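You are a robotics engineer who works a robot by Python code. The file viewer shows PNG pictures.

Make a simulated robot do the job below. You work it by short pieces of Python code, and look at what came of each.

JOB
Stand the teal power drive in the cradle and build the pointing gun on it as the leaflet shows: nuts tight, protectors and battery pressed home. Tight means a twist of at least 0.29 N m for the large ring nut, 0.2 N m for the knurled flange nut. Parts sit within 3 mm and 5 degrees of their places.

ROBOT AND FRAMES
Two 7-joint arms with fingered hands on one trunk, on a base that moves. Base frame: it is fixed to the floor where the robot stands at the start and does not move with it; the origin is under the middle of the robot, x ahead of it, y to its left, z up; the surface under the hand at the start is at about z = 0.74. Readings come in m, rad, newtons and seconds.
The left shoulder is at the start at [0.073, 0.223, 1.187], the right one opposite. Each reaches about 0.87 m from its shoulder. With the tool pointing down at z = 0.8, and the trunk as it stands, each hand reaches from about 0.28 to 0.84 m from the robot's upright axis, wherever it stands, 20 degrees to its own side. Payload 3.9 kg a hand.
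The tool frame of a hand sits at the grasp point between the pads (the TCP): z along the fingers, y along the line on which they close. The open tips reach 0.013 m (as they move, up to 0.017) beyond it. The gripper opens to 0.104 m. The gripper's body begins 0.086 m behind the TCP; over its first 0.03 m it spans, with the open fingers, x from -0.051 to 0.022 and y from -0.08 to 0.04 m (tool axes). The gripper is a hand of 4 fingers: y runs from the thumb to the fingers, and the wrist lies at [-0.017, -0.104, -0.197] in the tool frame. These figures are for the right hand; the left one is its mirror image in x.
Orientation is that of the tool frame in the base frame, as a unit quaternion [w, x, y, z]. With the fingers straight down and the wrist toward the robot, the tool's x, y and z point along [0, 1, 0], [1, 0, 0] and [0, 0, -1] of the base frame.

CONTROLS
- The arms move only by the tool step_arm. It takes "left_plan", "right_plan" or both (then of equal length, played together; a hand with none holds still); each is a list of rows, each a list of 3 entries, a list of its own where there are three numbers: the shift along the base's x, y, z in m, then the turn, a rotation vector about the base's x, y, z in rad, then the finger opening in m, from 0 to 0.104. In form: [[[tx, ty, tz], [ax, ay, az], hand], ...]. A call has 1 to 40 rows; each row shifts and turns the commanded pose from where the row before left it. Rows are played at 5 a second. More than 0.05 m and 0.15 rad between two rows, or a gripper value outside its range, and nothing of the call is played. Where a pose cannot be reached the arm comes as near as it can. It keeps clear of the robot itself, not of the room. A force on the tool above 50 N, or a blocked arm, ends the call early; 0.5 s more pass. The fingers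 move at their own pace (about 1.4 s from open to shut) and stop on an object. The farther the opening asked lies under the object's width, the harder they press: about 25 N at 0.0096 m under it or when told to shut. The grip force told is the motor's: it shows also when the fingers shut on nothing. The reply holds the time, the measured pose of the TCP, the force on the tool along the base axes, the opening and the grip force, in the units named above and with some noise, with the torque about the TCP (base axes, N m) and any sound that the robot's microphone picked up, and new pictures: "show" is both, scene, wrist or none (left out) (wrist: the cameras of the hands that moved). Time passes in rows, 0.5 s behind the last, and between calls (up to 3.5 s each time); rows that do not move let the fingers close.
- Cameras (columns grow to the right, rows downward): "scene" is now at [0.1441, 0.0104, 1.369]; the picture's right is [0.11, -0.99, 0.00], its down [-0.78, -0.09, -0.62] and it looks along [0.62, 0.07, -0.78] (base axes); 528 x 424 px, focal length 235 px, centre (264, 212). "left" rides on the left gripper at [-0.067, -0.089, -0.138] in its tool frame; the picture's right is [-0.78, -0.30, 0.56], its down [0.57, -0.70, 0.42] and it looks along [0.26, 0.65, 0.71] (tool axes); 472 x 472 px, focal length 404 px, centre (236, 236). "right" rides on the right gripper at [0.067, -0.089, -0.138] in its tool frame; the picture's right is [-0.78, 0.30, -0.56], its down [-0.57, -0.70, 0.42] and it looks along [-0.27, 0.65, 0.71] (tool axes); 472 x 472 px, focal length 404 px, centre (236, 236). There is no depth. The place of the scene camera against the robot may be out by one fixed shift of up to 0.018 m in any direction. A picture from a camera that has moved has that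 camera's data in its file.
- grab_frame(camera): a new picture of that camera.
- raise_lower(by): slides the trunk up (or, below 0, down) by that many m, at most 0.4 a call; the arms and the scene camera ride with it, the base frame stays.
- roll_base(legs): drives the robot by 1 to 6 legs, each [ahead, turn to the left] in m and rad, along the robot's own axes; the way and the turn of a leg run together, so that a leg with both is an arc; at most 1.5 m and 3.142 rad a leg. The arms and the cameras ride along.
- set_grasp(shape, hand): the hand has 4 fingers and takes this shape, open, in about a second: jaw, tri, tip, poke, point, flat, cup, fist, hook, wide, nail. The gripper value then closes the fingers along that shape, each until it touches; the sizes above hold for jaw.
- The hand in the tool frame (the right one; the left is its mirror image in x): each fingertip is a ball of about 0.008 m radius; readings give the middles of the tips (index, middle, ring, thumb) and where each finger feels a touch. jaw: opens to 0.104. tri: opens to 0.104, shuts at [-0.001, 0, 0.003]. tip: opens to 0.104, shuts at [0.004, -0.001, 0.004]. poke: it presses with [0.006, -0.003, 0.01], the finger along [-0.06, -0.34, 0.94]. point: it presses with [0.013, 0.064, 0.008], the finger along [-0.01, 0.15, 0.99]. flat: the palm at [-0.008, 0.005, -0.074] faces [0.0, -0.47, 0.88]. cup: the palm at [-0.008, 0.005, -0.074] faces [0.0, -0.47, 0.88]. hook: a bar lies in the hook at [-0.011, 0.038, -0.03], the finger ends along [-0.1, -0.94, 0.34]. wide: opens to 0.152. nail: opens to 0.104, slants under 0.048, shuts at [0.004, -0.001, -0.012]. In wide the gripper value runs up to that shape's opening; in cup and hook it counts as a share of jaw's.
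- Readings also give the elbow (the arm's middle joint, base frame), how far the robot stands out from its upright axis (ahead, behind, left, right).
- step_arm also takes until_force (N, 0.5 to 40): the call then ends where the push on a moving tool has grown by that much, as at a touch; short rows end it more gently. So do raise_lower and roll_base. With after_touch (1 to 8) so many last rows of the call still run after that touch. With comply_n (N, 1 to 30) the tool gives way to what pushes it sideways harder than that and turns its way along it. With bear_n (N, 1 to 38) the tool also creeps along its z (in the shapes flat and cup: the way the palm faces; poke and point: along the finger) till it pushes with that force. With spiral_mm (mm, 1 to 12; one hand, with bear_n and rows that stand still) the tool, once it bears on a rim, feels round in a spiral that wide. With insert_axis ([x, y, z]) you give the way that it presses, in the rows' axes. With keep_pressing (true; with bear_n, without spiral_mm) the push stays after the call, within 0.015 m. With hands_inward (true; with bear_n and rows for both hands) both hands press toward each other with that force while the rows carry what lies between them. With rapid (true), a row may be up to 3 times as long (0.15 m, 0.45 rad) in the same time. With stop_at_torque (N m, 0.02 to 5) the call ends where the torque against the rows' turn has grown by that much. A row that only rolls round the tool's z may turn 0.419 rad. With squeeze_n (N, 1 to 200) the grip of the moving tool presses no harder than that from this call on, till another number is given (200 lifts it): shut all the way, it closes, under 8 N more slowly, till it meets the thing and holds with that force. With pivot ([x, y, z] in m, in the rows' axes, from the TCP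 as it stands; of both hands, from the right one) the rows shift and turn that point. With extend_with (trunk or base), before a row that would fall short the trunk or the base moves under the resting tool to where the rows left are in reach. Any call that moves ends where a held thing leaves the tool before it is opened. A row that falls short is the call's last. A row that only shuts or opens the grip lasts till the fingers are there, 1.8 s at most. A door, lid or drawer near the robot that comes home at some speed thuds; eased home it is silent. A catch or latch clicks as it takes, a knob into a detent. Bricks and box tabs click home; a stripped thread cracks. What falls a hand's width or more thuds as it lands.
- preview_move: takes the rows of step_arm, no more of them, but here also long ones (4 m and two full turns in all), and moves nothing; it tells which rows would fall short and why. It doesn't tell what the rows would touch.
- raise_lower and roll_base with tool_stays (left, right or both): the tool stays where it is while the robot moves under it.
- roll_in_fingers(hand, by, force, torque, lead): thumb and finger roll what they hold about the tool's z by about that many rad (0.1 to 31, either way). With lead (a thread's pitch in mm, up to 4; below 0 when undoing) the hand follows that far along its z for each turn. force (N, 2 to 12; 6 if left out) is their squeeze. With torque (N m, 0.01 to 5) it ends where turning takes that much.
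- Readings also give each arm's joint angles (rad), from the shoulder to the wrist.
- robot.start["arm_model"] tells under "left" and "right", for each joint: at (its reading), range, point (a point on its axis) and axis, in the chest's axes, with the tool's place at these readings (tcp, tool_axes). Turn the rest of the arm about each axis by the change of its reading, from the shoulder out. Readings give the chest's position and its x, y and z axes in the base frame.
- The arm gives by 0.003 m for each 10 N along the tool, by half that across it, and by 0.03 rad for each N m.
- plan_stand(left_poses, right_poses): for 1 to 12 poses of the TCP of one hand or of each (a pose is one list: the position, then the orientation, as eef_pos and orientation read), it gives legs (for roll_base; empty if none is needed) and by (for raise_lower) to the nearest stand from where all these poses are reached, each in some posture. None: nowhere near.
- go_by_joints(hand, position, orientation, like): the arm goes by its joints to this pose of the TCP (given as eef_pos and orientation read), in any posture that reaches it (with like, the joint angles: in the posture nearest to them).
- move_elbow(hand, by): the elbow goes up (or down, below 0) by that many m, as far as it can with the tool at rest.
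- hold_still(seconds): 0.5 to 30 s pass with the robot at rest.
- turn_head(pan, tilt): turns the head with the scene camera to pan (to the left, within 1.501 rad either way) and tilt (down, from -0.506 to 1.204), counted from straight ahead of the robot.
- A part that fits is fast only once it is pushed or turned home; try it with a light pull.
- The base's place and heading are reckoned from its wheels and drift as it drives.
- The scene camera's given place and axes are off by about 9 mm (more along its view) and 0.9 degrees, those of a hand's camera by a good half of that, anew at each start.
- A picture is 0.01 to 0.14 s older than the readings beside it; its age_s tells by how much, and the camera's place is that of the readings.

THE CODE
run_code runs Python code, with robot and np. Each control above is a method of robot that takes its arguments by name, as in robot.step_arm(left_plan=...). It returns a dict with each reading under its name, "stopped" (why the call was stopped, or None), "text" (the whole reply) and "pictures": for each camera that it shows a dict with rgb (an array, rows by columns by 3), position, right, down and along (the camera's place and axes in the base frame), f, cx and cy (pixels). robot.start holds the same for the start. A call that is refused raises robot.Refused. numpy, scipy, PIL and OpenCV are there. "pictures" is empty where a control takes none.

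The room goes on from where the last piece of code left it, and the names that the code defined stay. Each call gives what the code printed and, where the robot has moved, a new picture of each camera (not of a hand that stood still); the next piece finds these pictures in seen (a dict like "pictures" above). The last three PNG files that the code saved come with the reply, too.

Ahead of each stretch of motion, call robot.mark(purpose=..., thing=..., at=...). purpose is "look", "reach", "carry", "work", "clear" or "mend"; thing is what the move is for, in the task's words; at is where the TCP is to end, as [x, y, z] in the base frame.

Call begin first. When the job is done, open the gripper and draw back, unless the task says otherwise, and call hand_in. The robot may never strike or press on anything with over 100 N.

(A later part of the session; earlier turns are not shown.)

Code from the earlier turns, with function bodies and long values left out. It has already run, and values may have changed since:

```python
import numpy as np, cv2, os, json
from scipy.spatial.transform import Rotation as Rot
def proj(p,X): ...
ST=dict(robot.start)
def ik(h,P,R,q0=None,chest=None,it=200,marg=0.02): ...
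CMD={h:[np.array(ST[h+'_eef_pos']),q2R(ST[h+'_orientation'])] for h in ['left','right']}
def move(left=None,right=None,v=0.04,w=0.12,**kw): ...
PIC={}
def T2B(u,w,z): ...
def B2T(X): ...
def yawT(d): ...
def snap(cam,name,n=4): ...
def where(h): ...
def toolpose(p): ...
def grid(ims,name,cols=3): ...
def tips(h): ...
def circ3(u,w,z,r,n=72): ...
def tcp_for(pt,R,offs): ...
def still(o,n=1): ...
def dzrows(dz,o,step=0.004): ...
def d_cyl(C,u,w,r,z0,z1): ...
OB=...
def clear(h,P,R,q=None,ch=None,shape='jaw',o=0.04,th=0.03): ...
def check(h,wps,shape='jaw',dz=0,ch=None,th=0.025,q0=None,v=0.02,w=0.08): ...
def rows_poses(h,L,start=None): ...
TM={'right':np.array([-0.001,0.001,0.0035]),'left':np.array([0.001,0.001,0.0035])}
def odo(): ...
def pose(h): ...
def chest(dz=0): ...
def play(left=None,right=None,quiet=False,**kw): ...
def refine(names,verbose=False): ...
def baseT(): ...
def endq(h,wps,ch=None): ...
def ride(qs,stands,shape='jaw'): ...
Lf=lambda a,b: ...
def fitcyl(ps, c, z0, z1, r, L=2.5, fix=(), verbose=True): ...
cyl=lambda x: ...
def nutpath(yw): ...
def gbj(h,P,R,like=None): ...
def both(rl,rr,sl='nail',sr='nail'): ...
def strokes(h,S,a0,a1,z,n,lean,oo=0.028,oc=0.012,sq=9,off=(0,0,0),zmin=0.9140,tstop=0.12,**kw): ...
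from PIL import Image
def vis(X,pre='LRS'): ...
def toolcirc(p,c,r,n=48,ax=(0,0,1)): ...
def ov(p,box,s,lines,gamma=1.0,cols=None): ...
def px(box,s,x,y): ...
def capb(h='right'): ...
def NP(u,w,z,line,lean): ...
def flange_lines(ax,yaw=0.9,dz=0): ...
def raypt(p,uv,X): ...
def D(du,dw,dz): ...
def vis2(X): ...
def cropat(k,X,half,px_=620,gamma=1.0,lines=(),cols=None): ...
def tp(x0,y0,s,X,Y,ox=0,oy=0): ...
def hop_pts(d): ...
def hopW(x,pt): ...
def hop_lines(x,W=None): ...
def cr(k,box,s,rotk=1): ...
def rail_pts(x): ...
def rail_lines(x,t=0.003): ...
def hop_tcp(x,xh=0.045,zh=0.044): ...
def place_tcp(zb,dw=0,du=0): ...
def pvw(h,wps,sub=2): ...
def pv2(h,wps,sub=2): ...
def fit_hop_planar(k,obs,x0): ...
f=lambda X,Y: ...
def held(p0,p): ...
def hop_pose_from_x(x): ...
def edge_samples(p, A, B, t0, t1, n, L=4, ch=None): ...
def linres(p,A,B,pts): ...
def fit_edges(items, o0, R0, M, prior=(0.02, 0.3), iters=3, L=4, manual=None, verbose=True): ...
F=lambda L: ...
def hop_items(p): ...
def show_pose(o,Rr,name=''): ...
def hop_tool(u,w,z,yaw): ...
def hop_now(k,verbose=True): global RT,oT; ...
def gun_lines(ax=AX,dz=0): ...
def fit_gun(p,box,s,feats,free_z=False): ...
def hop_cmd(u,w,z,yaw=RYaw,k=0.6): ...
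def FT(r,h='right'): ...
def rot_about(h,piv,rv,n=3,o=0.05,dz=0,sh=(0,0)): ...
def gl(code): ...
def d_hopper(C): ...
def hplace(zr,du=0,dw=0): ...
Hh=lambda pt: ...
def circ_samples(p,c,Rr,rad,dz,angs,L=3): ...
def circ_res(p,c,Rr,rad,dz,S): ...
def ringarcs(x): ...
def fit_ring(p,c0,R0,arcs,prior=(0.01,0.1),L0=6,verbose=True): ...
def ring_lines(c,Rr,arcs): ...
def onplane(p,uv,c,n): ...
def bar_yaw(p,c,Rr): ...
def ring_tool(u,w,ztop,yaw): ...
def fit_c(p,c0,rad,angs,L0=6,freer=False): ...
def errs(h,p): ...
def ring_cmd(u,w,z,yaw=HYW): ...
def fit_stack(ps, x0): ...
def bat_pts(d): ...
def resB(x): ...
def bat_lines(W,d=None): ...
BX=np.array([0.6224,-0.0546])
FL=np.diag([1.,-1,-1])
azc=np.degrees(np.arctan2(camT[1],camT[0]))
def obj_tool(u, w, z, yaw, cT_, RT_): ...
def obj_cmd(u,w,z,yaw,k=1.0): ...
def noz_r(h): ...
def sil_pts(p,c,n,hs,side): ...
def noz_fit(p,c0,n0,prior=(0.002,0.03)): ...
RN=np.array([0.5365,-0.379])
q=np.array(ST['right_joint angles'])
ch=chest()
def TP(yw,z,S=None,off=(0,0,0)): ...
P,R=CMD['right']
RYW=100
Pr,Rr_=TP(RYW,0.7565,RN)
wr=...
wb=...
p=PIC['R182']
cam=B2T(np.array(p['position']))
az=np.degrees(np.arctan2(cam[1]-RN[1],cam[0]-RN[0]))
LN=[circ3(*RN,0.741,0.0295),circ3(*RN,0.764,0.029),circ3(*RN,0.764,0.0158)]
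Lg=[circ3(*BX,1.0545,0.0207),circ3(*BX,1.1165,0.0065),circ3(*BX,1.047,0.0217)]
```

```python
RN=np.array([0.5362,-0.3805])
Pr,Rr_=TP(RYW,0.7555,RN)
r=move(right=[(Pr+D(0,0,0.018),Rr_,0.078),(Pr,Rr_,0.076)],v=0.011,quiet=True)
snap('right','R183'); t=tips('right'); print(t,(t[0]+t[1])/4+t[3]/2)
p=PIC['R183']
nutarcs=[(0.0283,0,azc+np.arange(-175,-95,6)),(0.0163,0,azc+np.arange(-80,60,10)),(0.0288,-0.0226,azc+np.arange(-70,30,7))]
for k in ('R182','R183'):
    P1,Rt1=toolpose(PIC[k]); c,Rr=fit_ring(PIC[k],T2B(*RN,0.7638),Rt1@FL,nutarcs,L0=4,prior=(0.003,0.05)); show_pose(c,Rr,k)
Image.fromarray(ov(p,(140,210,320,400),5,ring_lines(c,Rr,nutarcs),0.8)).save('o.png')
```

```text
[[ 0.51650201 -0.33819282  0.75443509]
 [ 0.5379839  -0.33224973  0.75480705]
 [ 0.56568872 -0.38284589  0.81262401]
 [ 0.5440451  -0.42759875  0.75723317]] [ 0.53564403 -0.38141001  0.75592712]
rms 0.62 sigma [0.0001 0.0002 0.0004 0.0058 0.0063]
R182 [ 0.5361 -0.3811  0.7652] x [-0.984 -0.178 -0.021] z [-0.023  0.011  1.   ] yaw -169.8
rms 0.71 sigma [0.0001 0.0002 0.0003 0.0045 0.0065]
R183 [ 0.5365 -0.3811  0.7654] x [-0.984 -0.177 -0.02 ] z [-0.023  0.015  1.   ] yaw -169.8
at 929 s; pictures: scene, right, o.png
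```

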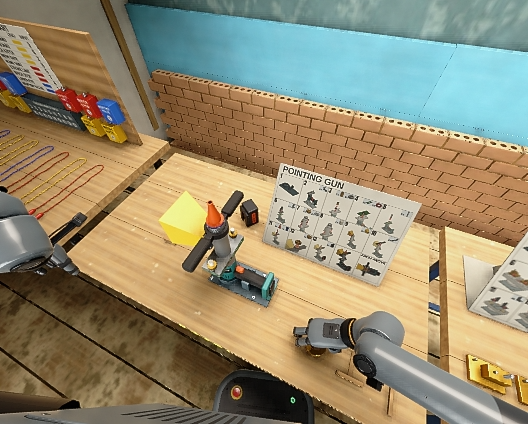

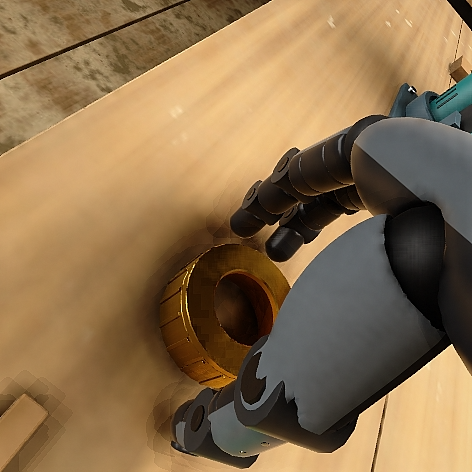

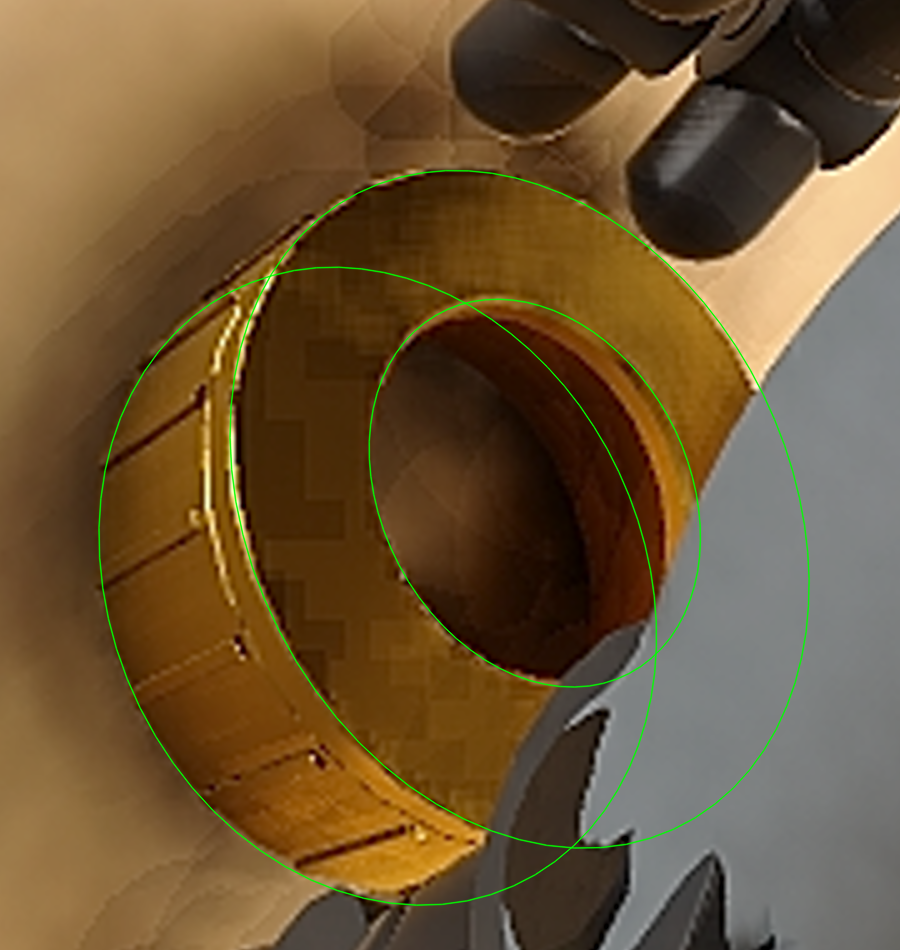

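```python
P1,Rt1=toolpose(PIC['R183']); nb=Rt1.T@Rr[:,2]-Rt1.T@np.array([0,0,1.]); print('tilt bias in tool',nb)
r=play(right=still(0.068,1)+still(0.06,1)+still(0.04,4),squeeze_n=10)
print(tips('right'))
robot.mark(purpose='carry',thing='large ring nut',at=TP(195,1.07)[0].tolist())
r=play(right=dzrows(0.03,0.04,step=0.008)+still(0.04,2)); print(FT(r))
snap('right','R184'); p=PIC['R184']; Hd=held(PIC['R183'],p); P1,Rt1=toolpose(p)
c,Rr=fit_ring(p,Hd(c),Rr,nutarcs,L0=5,prior=(0.003,0.05)); show_pose(c,Rr,'nut')
def unbias(Rr,Rt1):
    n=Rr[:,2]-Rt1@nb; n/=np.linalg.norm(n); return Rot.from_rotvec(np.cross(Rr[:,2],n)).as_matrix()@Rr
show_pose(c,unbias(Rr,Rt1),'unbiased'); print(Rt1.T@(c-P1))
Image.fromarray(ov(p,(140,210,320,400),5,ring_lines(c,Rr,nutarcs),0.8)).save('o.png')
```

```text
tilt bias in tool [0.02008736 0.01887667 0.00024305]
right meas-cmd mm [-0.2  0.3 -0.7] rad [-0.001 -0.004  0.005]
t 931.2 stopped: None
  right P [0.6116, -0.2417, 0.7583] F [-0.4, 0.4, 0.2] T [-0.01, 0.0, -0.01] open 0.0498 grip 10.1 q [-0.07, 0.97, -1.0, 2.03, 0.86, -0.59, -0.69]
   left_mean force : [-0.07, -0.04, 0.2]
   right_mean force : [-0.02, -0.02, 0.01]
   right_touch : [[0.0096, 0.0291, 0.0045], [-0.009, 0.0291, 0.0031], None, [0.0005, -0.0252, 0.0023]]
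   right joints allow a turn about the tool's z of : [1.222, -4.189]
[[ 0.51876145 -0.3503177   0.75376915]
 [ 0.54000559 -0.34644674  0.75554459]
 [ 0.56570313 -0.3822431   0.82052233]
 [ 0.54160989 -0.4133416   0.75519278]]
right meas-cmd mm [ 1.3  1.4 -0.9] rad [-0.003 -0.005  0.005]
t 932.5 stopped: None
  right P [0.6131, -0.2406, 0.7881] F [0.0, -0.1, -2.0] T [0.0, -0.03, 0.03] open 0.0493 grip 10.4 q [-0.09, 1.03, -0.97, 2.13, 0.85, -0.63, -0.63]
   left_mean force : [-0.18, -0.02, 0.09]
   right_mean force : [-0.03, 0.08, -1.29]
   right_touch : [[0.0089, 0.0292, 0.0034], [-0.0091, 0.0294, 0.0033], None, [0.0006, -0.0259, 0.0034]]
   right joints allow a turn about the tool's z of : [1.222, -4.189]
(array([-0.01,  0.08, -1.29]), array([-0.007, -0.029,  0.03 ]))
rms 0.55 sigma [0.0001 0.0002 0.0003 0.0043 0.0054]
nut [ 0.5362 -0.3782  0.7935] x [-0.984 -0.177  0.001] z [-0.     0.006  1.   ] yaw -169.8
unbiased [ 0.5362 -0.3782  0.7935] x [-0.984 -0.177  0.021] z [ 0.023 -0.009  1.   ] yaw -169.8
[-0.00042008  0.00242449 -0.00614503]
at 933 s; pictures: scene, right, o.png
```

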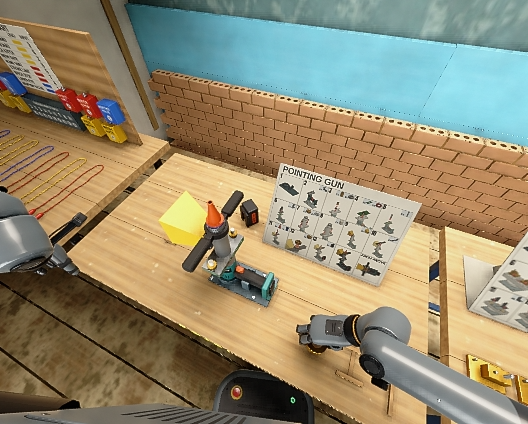

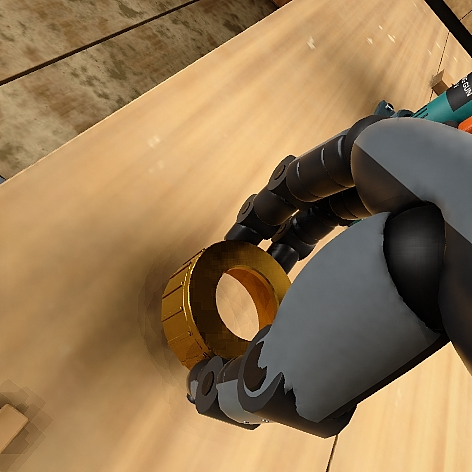

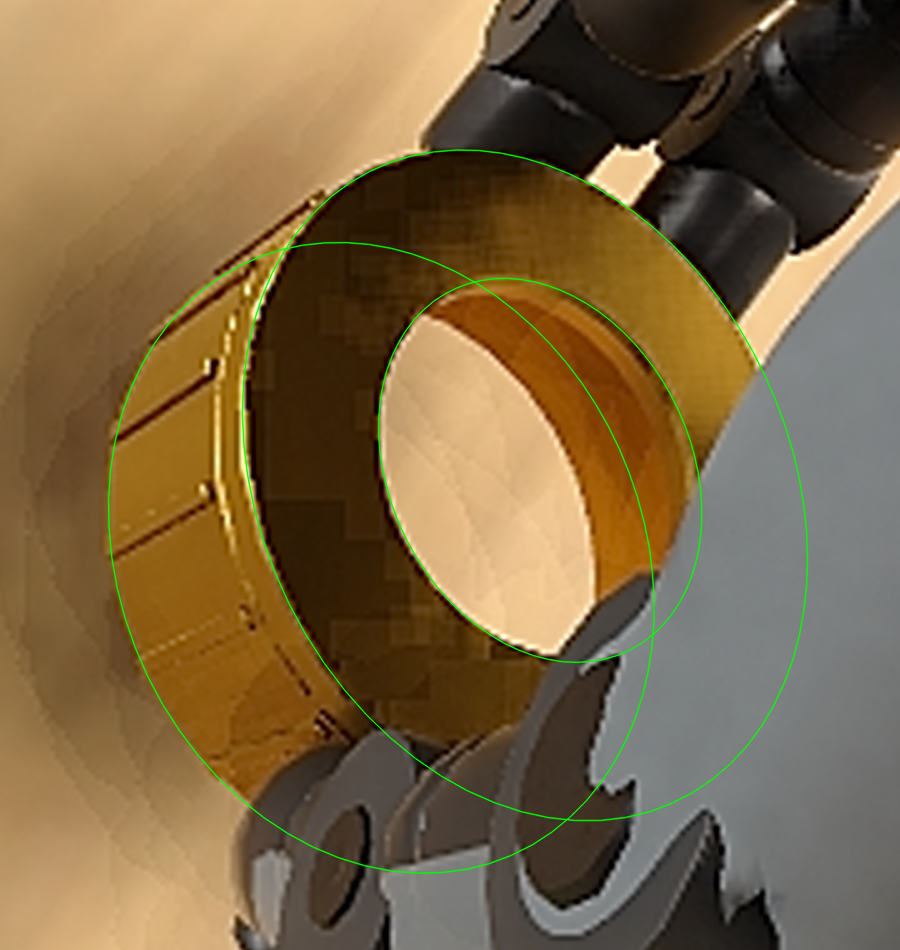

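```python
OB.pop('ringnut',None)
cT=np.array([-0.0003,0.0025,-0.0055]); RrT=FL.copy()
def NT(yw,ztop,S=None,off=(0,0,0)):
    S=BX if S is None else S; R=yawT(yw); return T2B(S[0]+off[0],S[1]+off[1],ztop+off[2])-R@cT,R
wb=[(*NT(108,0.86,(0.548,-0.36)),0.04),(*NT(130,1.01,(0.575,-0.28)),0.04),(*NT(168,1.155,(0.608,-0.15)),0.04),(*NT(190,1.165,BX+[0,-0.008]),0.04),(*NT(194,1.15),0.04)]
check('right',wb,'tri')
r=move(right=wb,v=0.035,w=0.12,quiet=True)
r=move(right=[(*NT(194,1.135),0.04)],v=0.005)
snap('right','R185'); p=PIC['R185']; P1,Rt1=toolpose(p)
c,Rr=fit_ring(p,P1+Rt1@cT,Rt1@RrT,nutarcs,L0=3,prior=(0.002,0.03)); show_pose(c,Rr,'nut'); print(Rt1.T@(c-P1))
Lg=[circ3(*BX,1.056,0.0207),circ3(*BX,1.118,0.0065),circ3(*BX,1.047,0.0217),circ3(*BX,1.031,0.0294)]
Image.fromarray(ov(p,(60,210,320,460),4.5,ring_lines(c,Rr,nutarcs)+Lg,0.8,cols=[(0,255,0)]*3+[(255,0,255)]*4)).save('o.png')
```

```text
right ik 0.0 q [1.48, 0.03, -0.9, 1.01, 1.87, -1.96, -1.69] clear {'top': (0.023, [0.595, -0.05, 1.14])}
right meas-cmd mm [ 0.6 -0.  -0.6] rad [ 0.004 -0.     0.003]
t 937.8 stopped: None
  right P [0.6212, 0.0973, 1.1289] F [0.2, 0.0, -1.7] T [-0.02, 0.0, 0.02] open 0.0492 grip 10.2 q [1.6, 0.09, -1.16, 0.98, 2.11, -1.81, -1.78]
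   right_touch : [[0.0084, 0.0289, 0.0042], [-0.0096, 0.0289, 0.0035], None, [0.0007, -0.0262, 0.0037]]
   right joints allow a turn about the tool's z of : [4.538, -0.524]
rms 0.58 sigma [0.0002 0.0001 0.0003 0.004  0.0048]
nut [ 0.6232 -0.0539  1.1352] x [ 0.246 -0.969  0.02 ] z [-0.006  0.019  1.   ] yaw -75.8
[-0.00067014  0.00225736 -0.00609755]
at 938 s; pictures: scene, right, o.png
```

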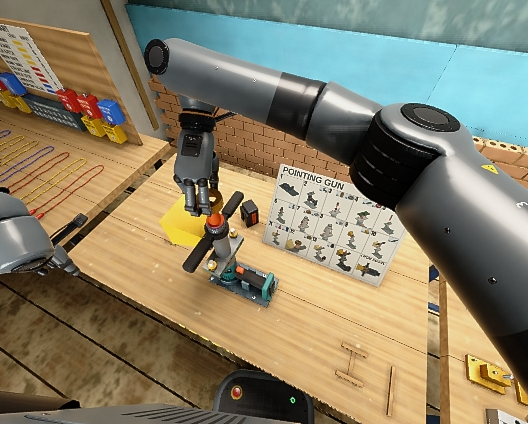

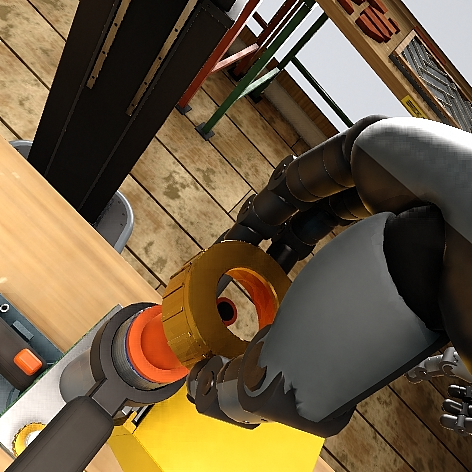

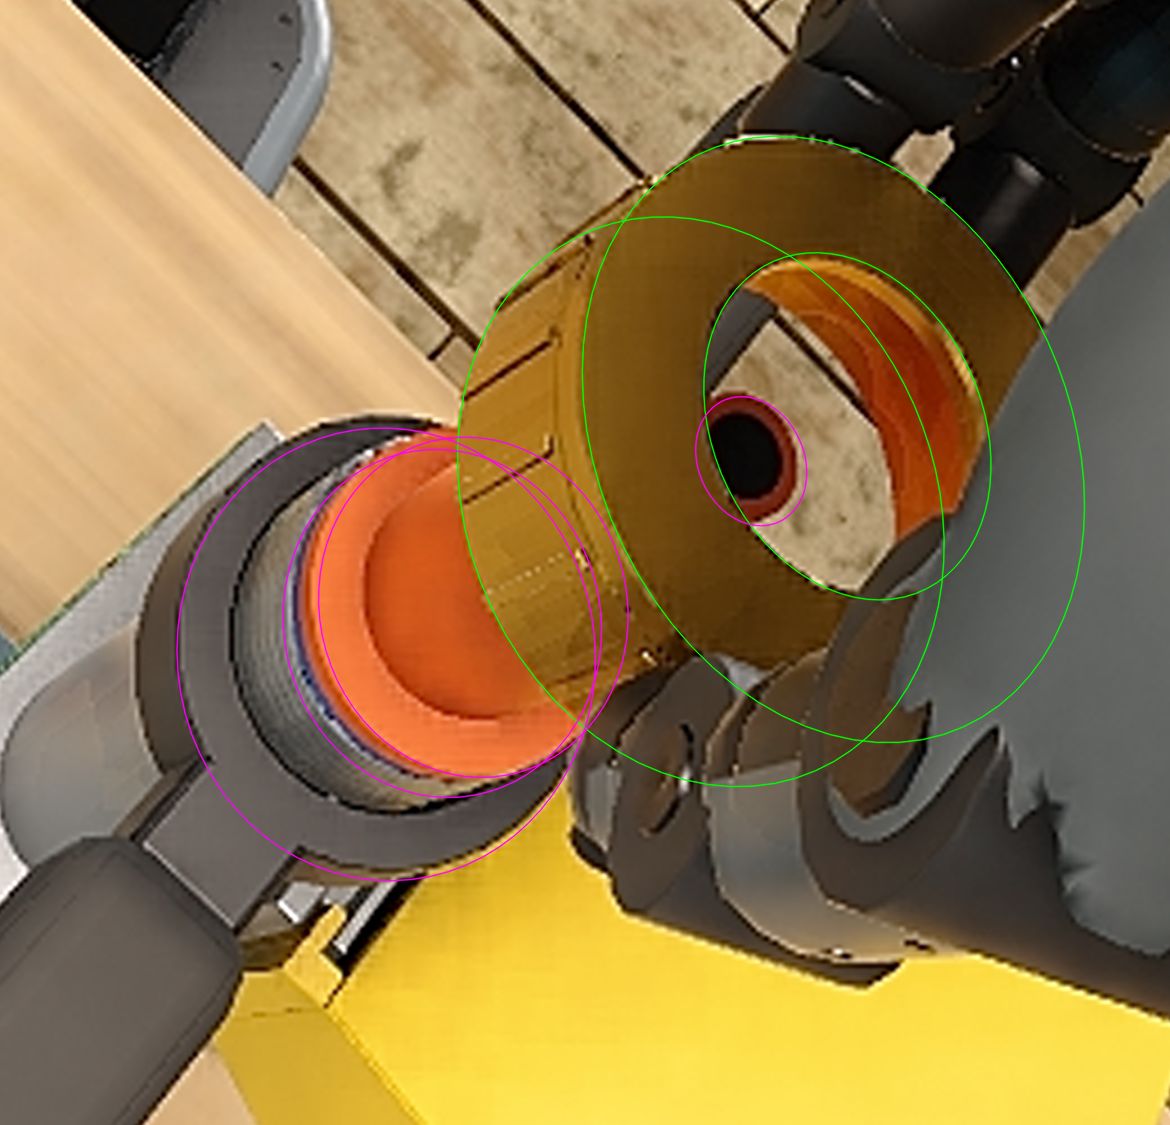

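```python
where('right')
```

```text
right T [ 0.6255 -0.0544  1.1289] yaw -165.8 z-axis [ 0.001  0.004 -1.   ]
at 938 s; pictures: none, as the robot has not moved
```

```python
from PIL import Image
p=snap('right','R186'); s=snap('scene','S186')
L=[circ3(BX[0],BX[1],z,r) for z,r in[(1.047,0.0215),(1.0335,0.0215),(1.118,0.006)]]
a=ov(p,(0,0,472,472),2,L,gamma=0.8)
b=ov(s,(140,40,400,300),944/260,L,gamma=0.8)
print(a.shape,b.shape)
Image.fromarray(np.hstack([a,b[:944,:944]])).save('v.png')
print(nutarcs, RrT, cT, BX)
```

```text
(944, 944, 3) (944, 944, 3)
[(0.0283, 0, array([-121.97276249, -115.97276249, -109.97276249, -103.97276249,
        -97.97276249,  -91.97276249,  -85.97276249,  -79.97276249,
        -73.97276249,  -67.97276249,  -61.97276249,  -55.97276249,
        -49.97276249,  -43.97276249])), (0.0163, 0, array([-26.97276249, -16.97276249,  -6.97276249,   3.02723751,
        13.02723751,  23.02723751,  33.02723751,  43.02723751,
        53.02723751,  63.02723751,  73.02723751,  83.02723751,
        93.02723751, 103.02723751])), (0.0288, -0.0226, array([-16.97276249,  -9.97276249,  -2.97276249,   4.02723751,
        11.02723751,  18.02723751,  25.02723751,  32.02723751,
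        39.02723751,  46.02723751,  53.02723751,  60.02723751,
        67.02723751,  74.02723751,  81.02723751]))] [[ 1.  0.  0.]
 [ 0. -1.  0.]
 [ 0.  0. -1.]] [-0.0003  0.0025 -0.0055] [ 0.6224 -0.0546]
at 938 s; pictures: v.png
```

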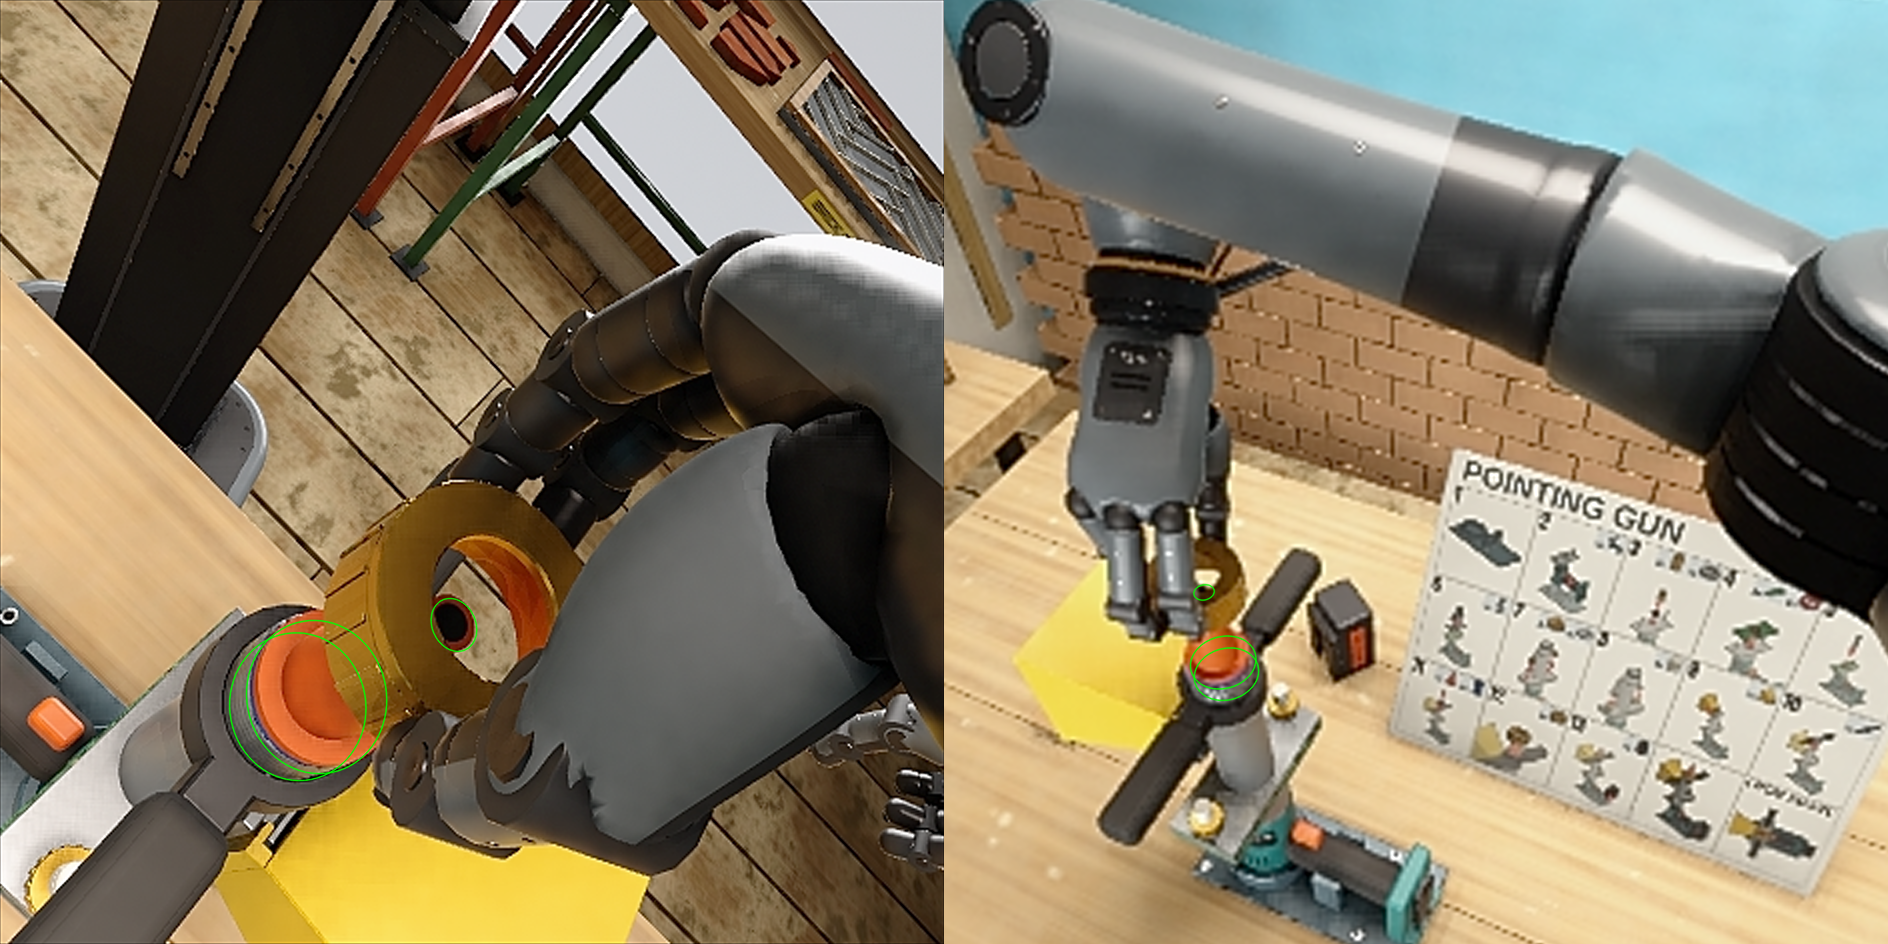

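```python
p=PIC['R186']
P1,Rt1=toolpose(p)
c,Rr=fit_ring(p,P1+Rt1@cT,Rt1@RrT,nutarcs); print('nut top',B2T(c).round(4),B2T(Rr[:,2]).round(3), 'cT',(Rt1.T@(c-P1)).round(4))
L=[circ3(BX[0],BX[1],z,r) for z,r in[(1.047,0.0215),(1.056,0.02),(1.056,0.0147),(1.118,0.005)]]
a=ov(p,(90,230,300,420),6,L,gamma=0.7)
Image.fromarray(a).save('v.png')
```

```text
rms 0.58 sigma [0.0002 0.0001 0.0003 0.0047 0.0059]
nut top [ 0.6232 -0.0539  1.1351] [-0.006  0.021  1.   ] cT [-0.0007  0.0023 -0.006 ]
at 938 s; pictures: v.png
```

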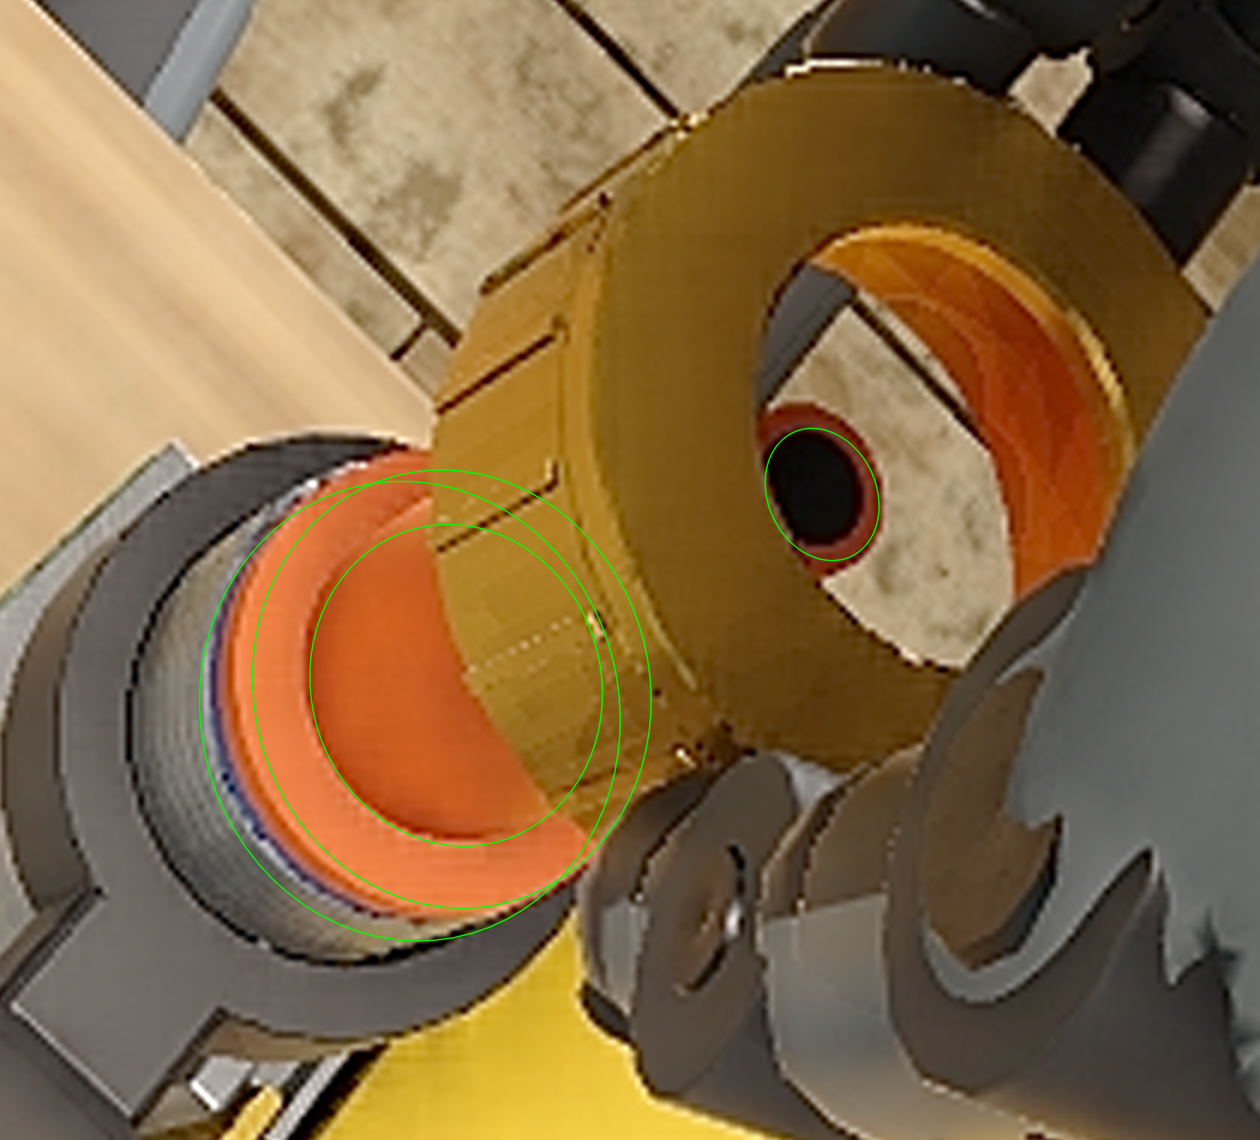

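```python
def off_from_px(p,z,dpx):
    X=T2B(BX[0],BX[1],z); uv=np.ravel(proj(p,X))
    J=np.array([(np.ravel(proj(p,X+D(*d)*0.001))-uv) for d in[(1,0,0),(0,1,0),(0,0,1)]]).T
    return J, np.linalg.solve(J[:,:2],dpx)
print(off_from_px(p,1.056,np.array([-5,-14])/6))
print(off_from_px(p,1.118,np.array([-9,-7])/6))
```

```text
(array([[-1.08413909,  1.25448073,  0.78105303],
       [ 1.31713026,  1.2620249 , -0.4041156 ]]), array([-0.62089678, -1.20087282]))
(array([[-1.12412974,  1.53150439,  1.21935726],
       [ 1.52681065,  1.59421376, -0.63089351]]), array([ 0.14636901, -0.87199374]))
at 938 s; pictures: none, as the robot has not moved
```

```python
BX2=np.array([0.6220,-0.0556])
P,R=CMD['right']
print(B2T(P))
robot.mark(purpose='carry',thing='ring nut',at=(P+D(-0.0012,-0.0014,-0.064)).tolist())
wp=[(P+D(-0.0012,-0.0014,-0.012),R,0.04),(P+D(-0.0012,-0.0014,-0.048),R,0.04)]
r=move(right=wp,v=0.005,until_force=2.5)
print(FT(r)); where('right')
p=snap('right','R187'); P1,Rt1=toolpose(p)
c,Rr=fit_ring(p,P1+Rt1@cT,Rt1@RrT,nutarcs); print('nut top',B2T(c).round(4),B2T(Rr[:,2]).round(3), 'cT',(Rt1.T@(c-P1)).round(4))
L=[circ3(BX2[0],BX2[1],z,r_) for z,r_ in[(1.047,0.0215),(1.0335,0.0215),(1.118,0.006)]]
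a=ov(p,(90,200,330,420),5,L,gamma=0.7)
Image.fromarray(a).save('v.png')
```

```text
[ 0.62489832 -0.05428628  1.1295    ]
right meas-cmd mm [ 0.8  2.5 -0.7] rad [ 0.004 -0.     0.006]
t 940.5 stopped: None
  right P [0.6205, 0.0982, 1.0808] F [0.3, -0.2, -1.9] T [0.0, 0.0, 0.0] open 0.0492 grip 9.8 q [1.52, 0.06, -1.2, 0.97, 2.04, -1.76, -1.82]
   right_touch : [[0.0087, 0.0295, 0.0038], [-0.0092, 0.0291, 0.0044], None, [0.0006, -0.0264, 0.0031]]
   right joints allow a turn about the tool's z of : [4.363, -0.698]
(array([ 0.24, -0.27, -1.9 ]), array([0., 0., 0.]))
right T [ 0.6251 -0.0534  1.0808] yaw -165.7 z-axis [ 0.001  0.004 -1.   ]
rms 0.59 sigma [0.0002 0.0001 0.0003 0.0047 0.0058]
nut top [ 0.6217 -0.0551  1.0864] [-0.     0.012  1.   ] cT [-0.0006  0.0027 -0.0055]
at 940 s; pictures: scene, right, v.png
```

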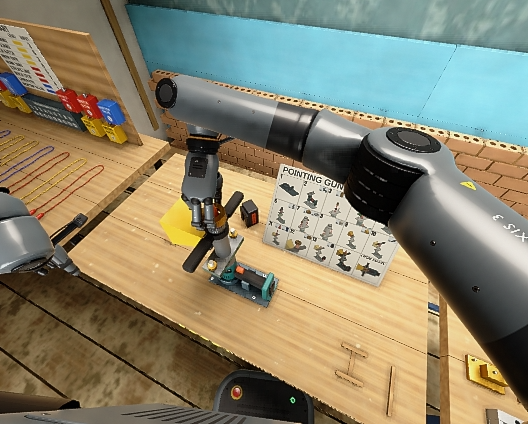

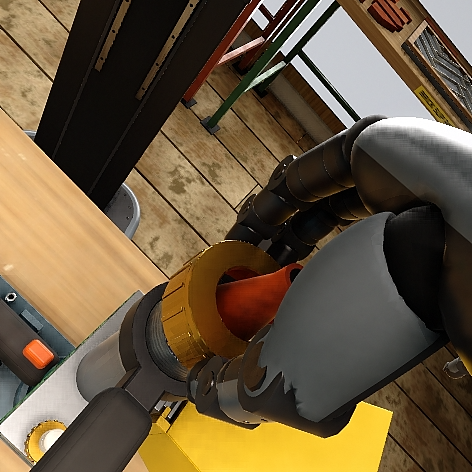

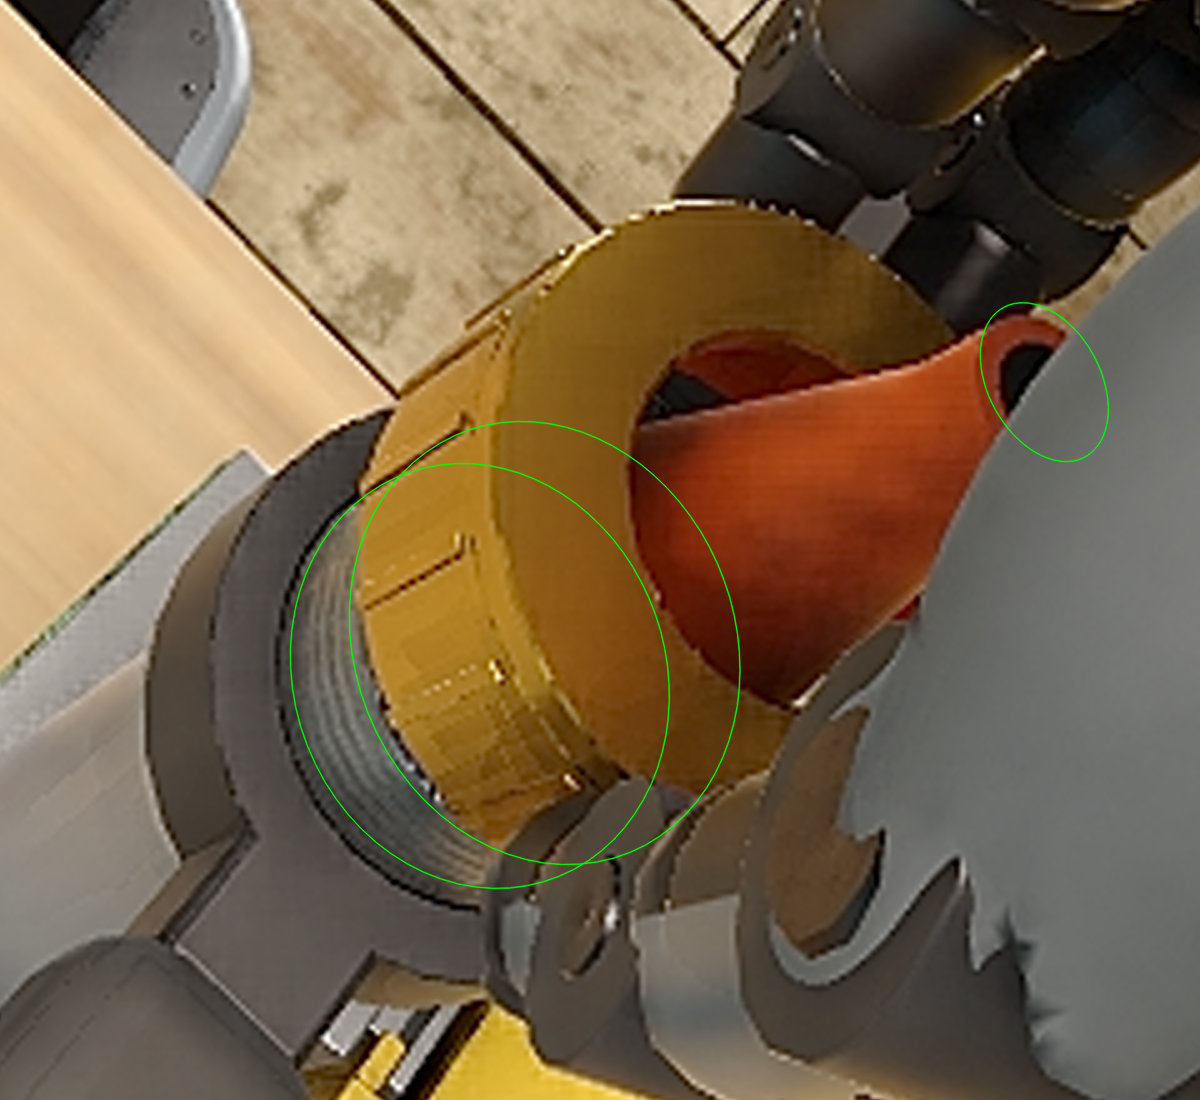

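```python
def vis_angs(p,c,rad,z,test):
    out=[]
    for a in np.arange(0,360,6):
        q=np.ravel(proj(p,T2B(c[0]+rad*np.cos(np.radians(a)),c[1]+rad*np.sin(np.radians(a)),z)))
        if test((q[0]-90)*5,(q[1]-200)*5): out.append(a)
    return np.array(out)
an=vis_angs(p,BX2,0.0225,1.032,lambda x,y:(x<350 and y>500) or (x<470 and y>800));print(an)
for z in(1.031,1.033):
    print(z,fit_c(p,np.r_[BX2,z],0.0225,an,L0=3,freer=True))
an2=vis_angs(p,BX2,0.029,1.032,lambda x,y:(x<380 and y<800));print(an2)
for z in(1.031,1.033):
    print(z,fit_c(p,np.r_[BX2,z],0.029,an2,L0=3,freer=True))
p6=PIC['R186']
an=np.array([a for a in np.arange(0,360,6) if (lambda q:( (q[0]-90)*6<420 and (q[1]-230)*6>560) )(np.ravel(proj(p6,T2B(BX2[0]+.0225*np.cos(np.radians(a)),BX2[1]+.0225*np.sin(np.radians(a)),1.032))))])
for z in(1.031,1.033): print(z,fit_c(p6,np.r_[BX2,z],0.0225,an,L0=3,freer=True))
```

```text
[  0   6  12  18  24  30  36 270 276 282 288 294 300 306 312 318 324 330
 336 342 348 354]
1.031 (array([ 0.6227, -0.0549,  0.0222]), 0.44)
1.033 (array([ 0.6237, -0.0554,  0.0219]), 0.44)
[246 252 258 264 270 276 282 288 294 300 306 312 318 324 330 336]
1.031 (array([ 0.6214, -0.0558,  0.0287]), 0.44)
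1.033 (array([ 0.6224, -0.0561,  0.0285]), 0.45)
1.031 (array([ 0.6225, -0.056 ,  0.0221]), 0.55)
1.033 (array([ 0.6233, -0.0563,  0.0219]), 0.56)
at 940 s; pictures: none, as the robot has not moved
```

```python
BX2=np.array([0.6223,-0.0556])
rows=[[D(0.0003,-0.0002,-0.002).tolist(),[0,0,0],0.04]]+dzrows(-0.022,0.04,0.002)
r=play(right=rows,until_force=2.0)
print(FT(r)); where('right')
def nutnow(name,show=True):
    p=snap('right',name); P1,Rt1=toolpose(p)
    c,Rr=fit_ring(p,P1+Rt1@cT,Rt1@RrT,nutarcs); print('nut top',B2T(c).round(4),B2T(Rr[:,2]).round(3), 'cT',(Rt1.T@(c-P1)).round(4))
    L=[circ3(BX2[0],BX2[1],z,r_) for z,r_ in[(1.032,0.0222),(1.032,0.0287),(1.118,0.006)]]
    if show: Image.fromarray(ov(p,(90,200,330,420),5,L,gamma=0.7)).save('v.png')
    return p,c,Rr
p,c,Rr=nutnow('R188')
```

```text
right meas-cmd mm [0.6 1.6 6.7] rad [ 0.004 -0.     0.006]
t 943.0 stopped: stopped in row 10 (right hand): the force on the tool changed by as much as was asked; the commanded pose now lies on the row's line, as far along as the tool got
  right P [0.6207, 0.0971, 1.0642] F [-1.0, -0.1, -1.4] T [0.03, 0.03, 0.0] open 0.0491 grip 9.7 q [1.52, 0.04, -1.24, 0.95, 2.06, -1.74, -1.85]
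   right_touch : [[0.0092, 0.0291, 0.0036], [-0.0086, 0.0286, 0.0037], None, [0.0013, -0.0259, 0.0028]]
   right joints allow a turn about the tool's z of : [4.363, -0.698]
   stopped in row 10 (right hand) : the force on the tool changed by as much as was asked; the commanded pose now lies on the row's line, as far along as the tool got
(array([-1.  ,  0.14, -1.4 ]), array([0.036, 0.022, 0.   ]))
right T [ 0.625  -0.0545  1.0642] yaw -165.7 z-axis [ 0.001  0.004 -1.   ]
rms 0.7 sigma [0.0002 0.0001 0.0004 0.0045 0.0061]
nut top [ 0.6226 -0.0548  1.07  ] [-0.009 -0.022  1.   ] cT [-0.0002  0.0022 -0.0065]
at 943 s; pictures: scene, right, v.png
```

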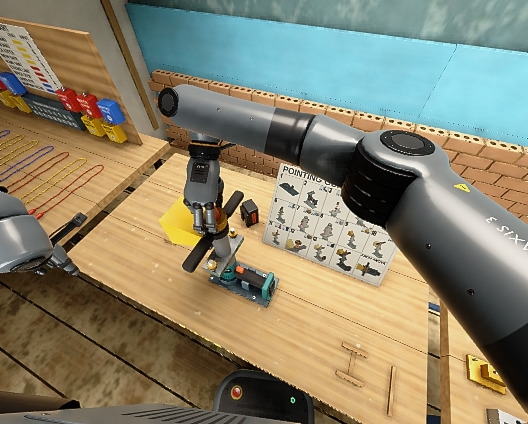

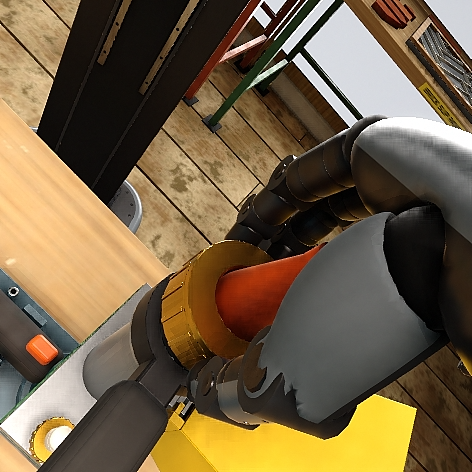

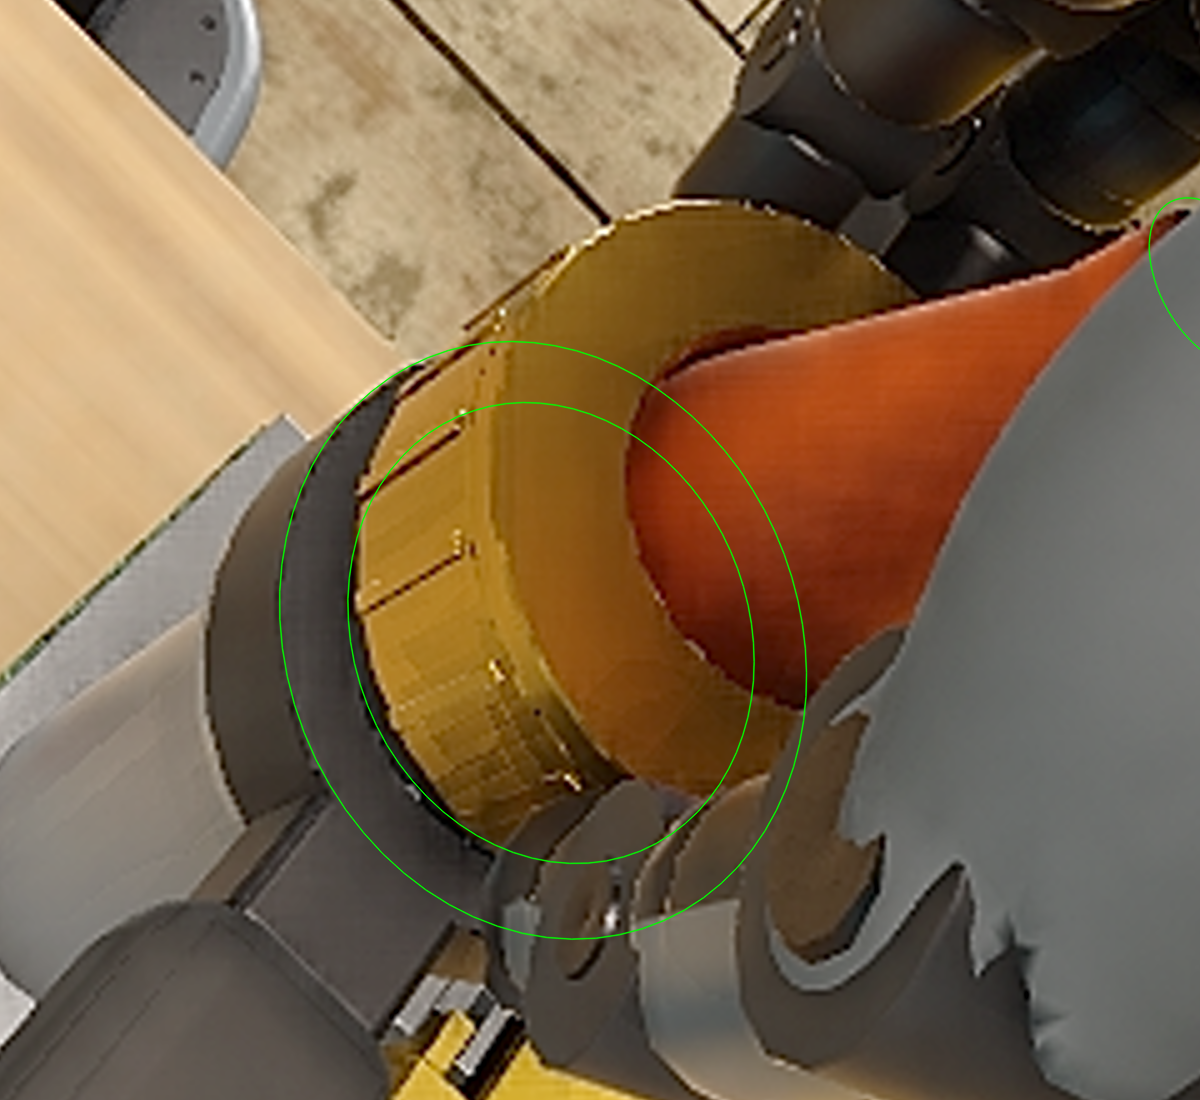

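```python
import types
fs=[k for k,v in globals().items() if isinstance(v,types.FunctionType) and v.__module__ in('__main__',None) or (isinstance(v,types.FunctionType) and 'code' in v.__code__.co_filename)]
print(fs)
print(TM, tips('right'))
```

```text
['v', 'crop', 'ray', 'bp', 'proj', 'tri', 'avg', 'rot', 'q2R', 'R2q', 'fk', 'ik', 'campose_tool', 'vcam', 'isfree', 'res', 'vis', 'upd', 'pose', 'brief', 'path', 'play', 'move', 'snap', 'ortho', 'save', 'Rz', 'yawR', 'best', 'T2B', 'B2T', 'yawT', 'iks', 'sim', 'f', 'fkS', 'orth', 'fused', 'prep', 'camof', 'apply', 'plane_view', 'top', 'tablemap', 'pv', 'where', 'chest', 'track', 'addlm', 's25', 'BA', 'specks', 'addspecks', 'prune', 'gray', 'resol', 'match', 'leafmatch', 'tablematch', 'toolpose', 'toolcam', 'view', 'tv', 'grid', 'tips', 'grip', 'anchor', 'pnp', 'onx', 'circ3', 'tiltT', 'fitpose', 'mcirc', 'mpts', 'dl', 'tool_for', 'obj_at', 'rel', 'subpix', 'polydist', 'g2', 'nearspecks', 'refine', 'edgepts', 'fitcirc', 'tipcircles', 'tcp_for', 'still', 'dzrows', 'shift', 'leafblock', 'handspheres', 'body', 'd_rect', 'd_cyl', 'd_box', 'clear', 'check', 'sq', 'axcirc', 'fitaxis', 'side', 'box3', 'barrel_lines', 'stud_lines', 'edgeline', 'fitline', 'stud_sil', 'manifold', 'showman', 'chs', 'basegap', 'showman2', 'PS', 'ask', 'occl', 'jsim', 'pair', 'pinchR', 'sphov', 'tcirc', 'px', 'intool', 'NT', 'nutl', 'nutz', 'rub', 'rows_to', 'F', '_hs0', 'rows_poses', 'npose', 'sweep', 'strokes', 'tpose', 'margin', 'strokefam', 'odo', 'O2M', 'M2O', '_refine0', 'baseT', 'endq', 'ride', 'Lf', 'fitcyl', 'cyl', 'nutpath', 'gbj', 'both', 'toolcirc', 'ov', 'capb', 'NP', 'flange_lines', 'raypt', 'D', 'vis2', 'cropat', 'tp', 'hop_pts', 'hopW', 'hop_lines', 'cr', 'rail_pts', 'rail_lines', 'hop_tcp', 'place_tcp', 'pvw', 'pv2', 'fit_hop_planar',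 'held', 'Hd', 'hop_pose_from_x', 'edge_samples', 'linres', 'fit_edges', 'hop_items', 'show_pose', 'hop_tool', 'OBh', 'hop_now', 'gun_lines', 'hop_cmd', 'fit_gun', 'FT', 'rot_about', 'fn', 'gl', 'd_hopper', 'hplace', 'Hh', 'circ_samples', 'circ_res', 'ringarcs', 'cen', 'fit_ring', 'ring_lines', 'onplane', 'bar_yaw', 'ring_tool', 'fit_c', 'errs', 'ring_cmd', 'fit_stack', 'bat_pts', 'resB', 'bat_lines', 'obj_tool', 'obj_cmd', 'noz_r', 'sil_pts', 'noz_fit', 'TP', 'unbias', 'off_from_px', 'vis_angs', 'nutnow']
{'right': array([-0.001 ,  0.001 ,  0.0035]), 'left': array([0.001 , 0.001 , 0.0035])} [[ 0.59518746 -0.07316425  1.05967919]
 [ 0.58881845 -0.05229423  1.06045898]
 [ 0.62131989 -0.02505467  1.12912071]
 [ 0.65456473 -0.04663577  1.0607747 ]]
at 943 s; pictures: none, as the robot has not moved
```

```python
def arc(y0,y1,z0,z1,o,step=0.135,off=(0,0,0),ease=True):
    n=int(np.ceil(abs(np.radians(y1-y0))/step+(1 if ease else 0)))
    w=np.ones(n)
    if ease: w[0]=0.55;w[-1]=0.45
    t=np.cumsum(w)/w.sum()
    return [(*NT(y0+(y1-y0)*s,z0+(z1-z0)*s,BX2,off),o) for s in t]
L=arc(194.3,15,1.0697,1.0697,0.04)
rows=rows_poses('right',L)
print(len(rows),max(np.linalg.norm(x[1]) for x in rows))
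robot.mark(purpose='work',thing='ring nut',at=L[-1][0].tolist())
r=play(right=rows,bear_n=3,stop_at_torque=0.15)
print(FT(r)); where('right'); print(r['text'][:600])
```

```text
25 0.13039063953441027
right meas-cmd mm [ 1.   0.5 -2.5] rad [ 0.002  0.003 -0.004]
t 948.4 stopped: None
  right P [0.617, 0.095, 1.0617] F [0.9, 2.0, 0.4] T [0.02, 0.0, 0.05] open 0.0498 grip 10.0 q [1.25, 0.28, -1.41, 1.88, 0.62, -1.72, 1.86]
   right_touch : [[0.0094, 0.0293, 0.0037], [-0.009, 0.0289, 0.0032], None, [0.0018, -0.025, 0.0017]]
   right joints allow a turn about the tool's z of : [1.222, -3.84]
(array([1.35, 1.73, 0.4 ]), array([ 0.019, -0.005,  0.05 ]))
right T [ 0.6209 -0.0557  1.0617] yaw 14.8 z-axis [-0.003  0.003 -1.   ]
clock: 948.4
left_eef_pos: [0.3289, 0.3306, 0.9778]
left_orientation: [0.0, -0.122, 0.993, -0.003]
left_contact_force: [-0.3, 0.0, 0.7]
left_wrist_torque: [-0.02, 0.01, 0.0]
left_opening: 0.0488
left_gripper_force: 0.0
left_shape: jaw
left_fingertips: [[-0.0098, 0.0319, 0.0039], [0.0109, 0.0321, 0.004], [0.0323, 0.032, -0.0005], [0.0003, -0.0331, 0.0029]]
left_joint angles: [1.278, 2.032, -1.92, 2.143, -2.339, 1.042, -1.138]
left_elbow: [0.1053, 0.1794, 1.423]
right_eef_pos: [0.617, 0.095, 1.0617]
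right_orientation: [-0.002, 0.511, 0.86, 0.0]
right_contact_force: [0.9, 2.0, 0.4]
right_wrist_to
at 948 s; pictures: scene, right
```

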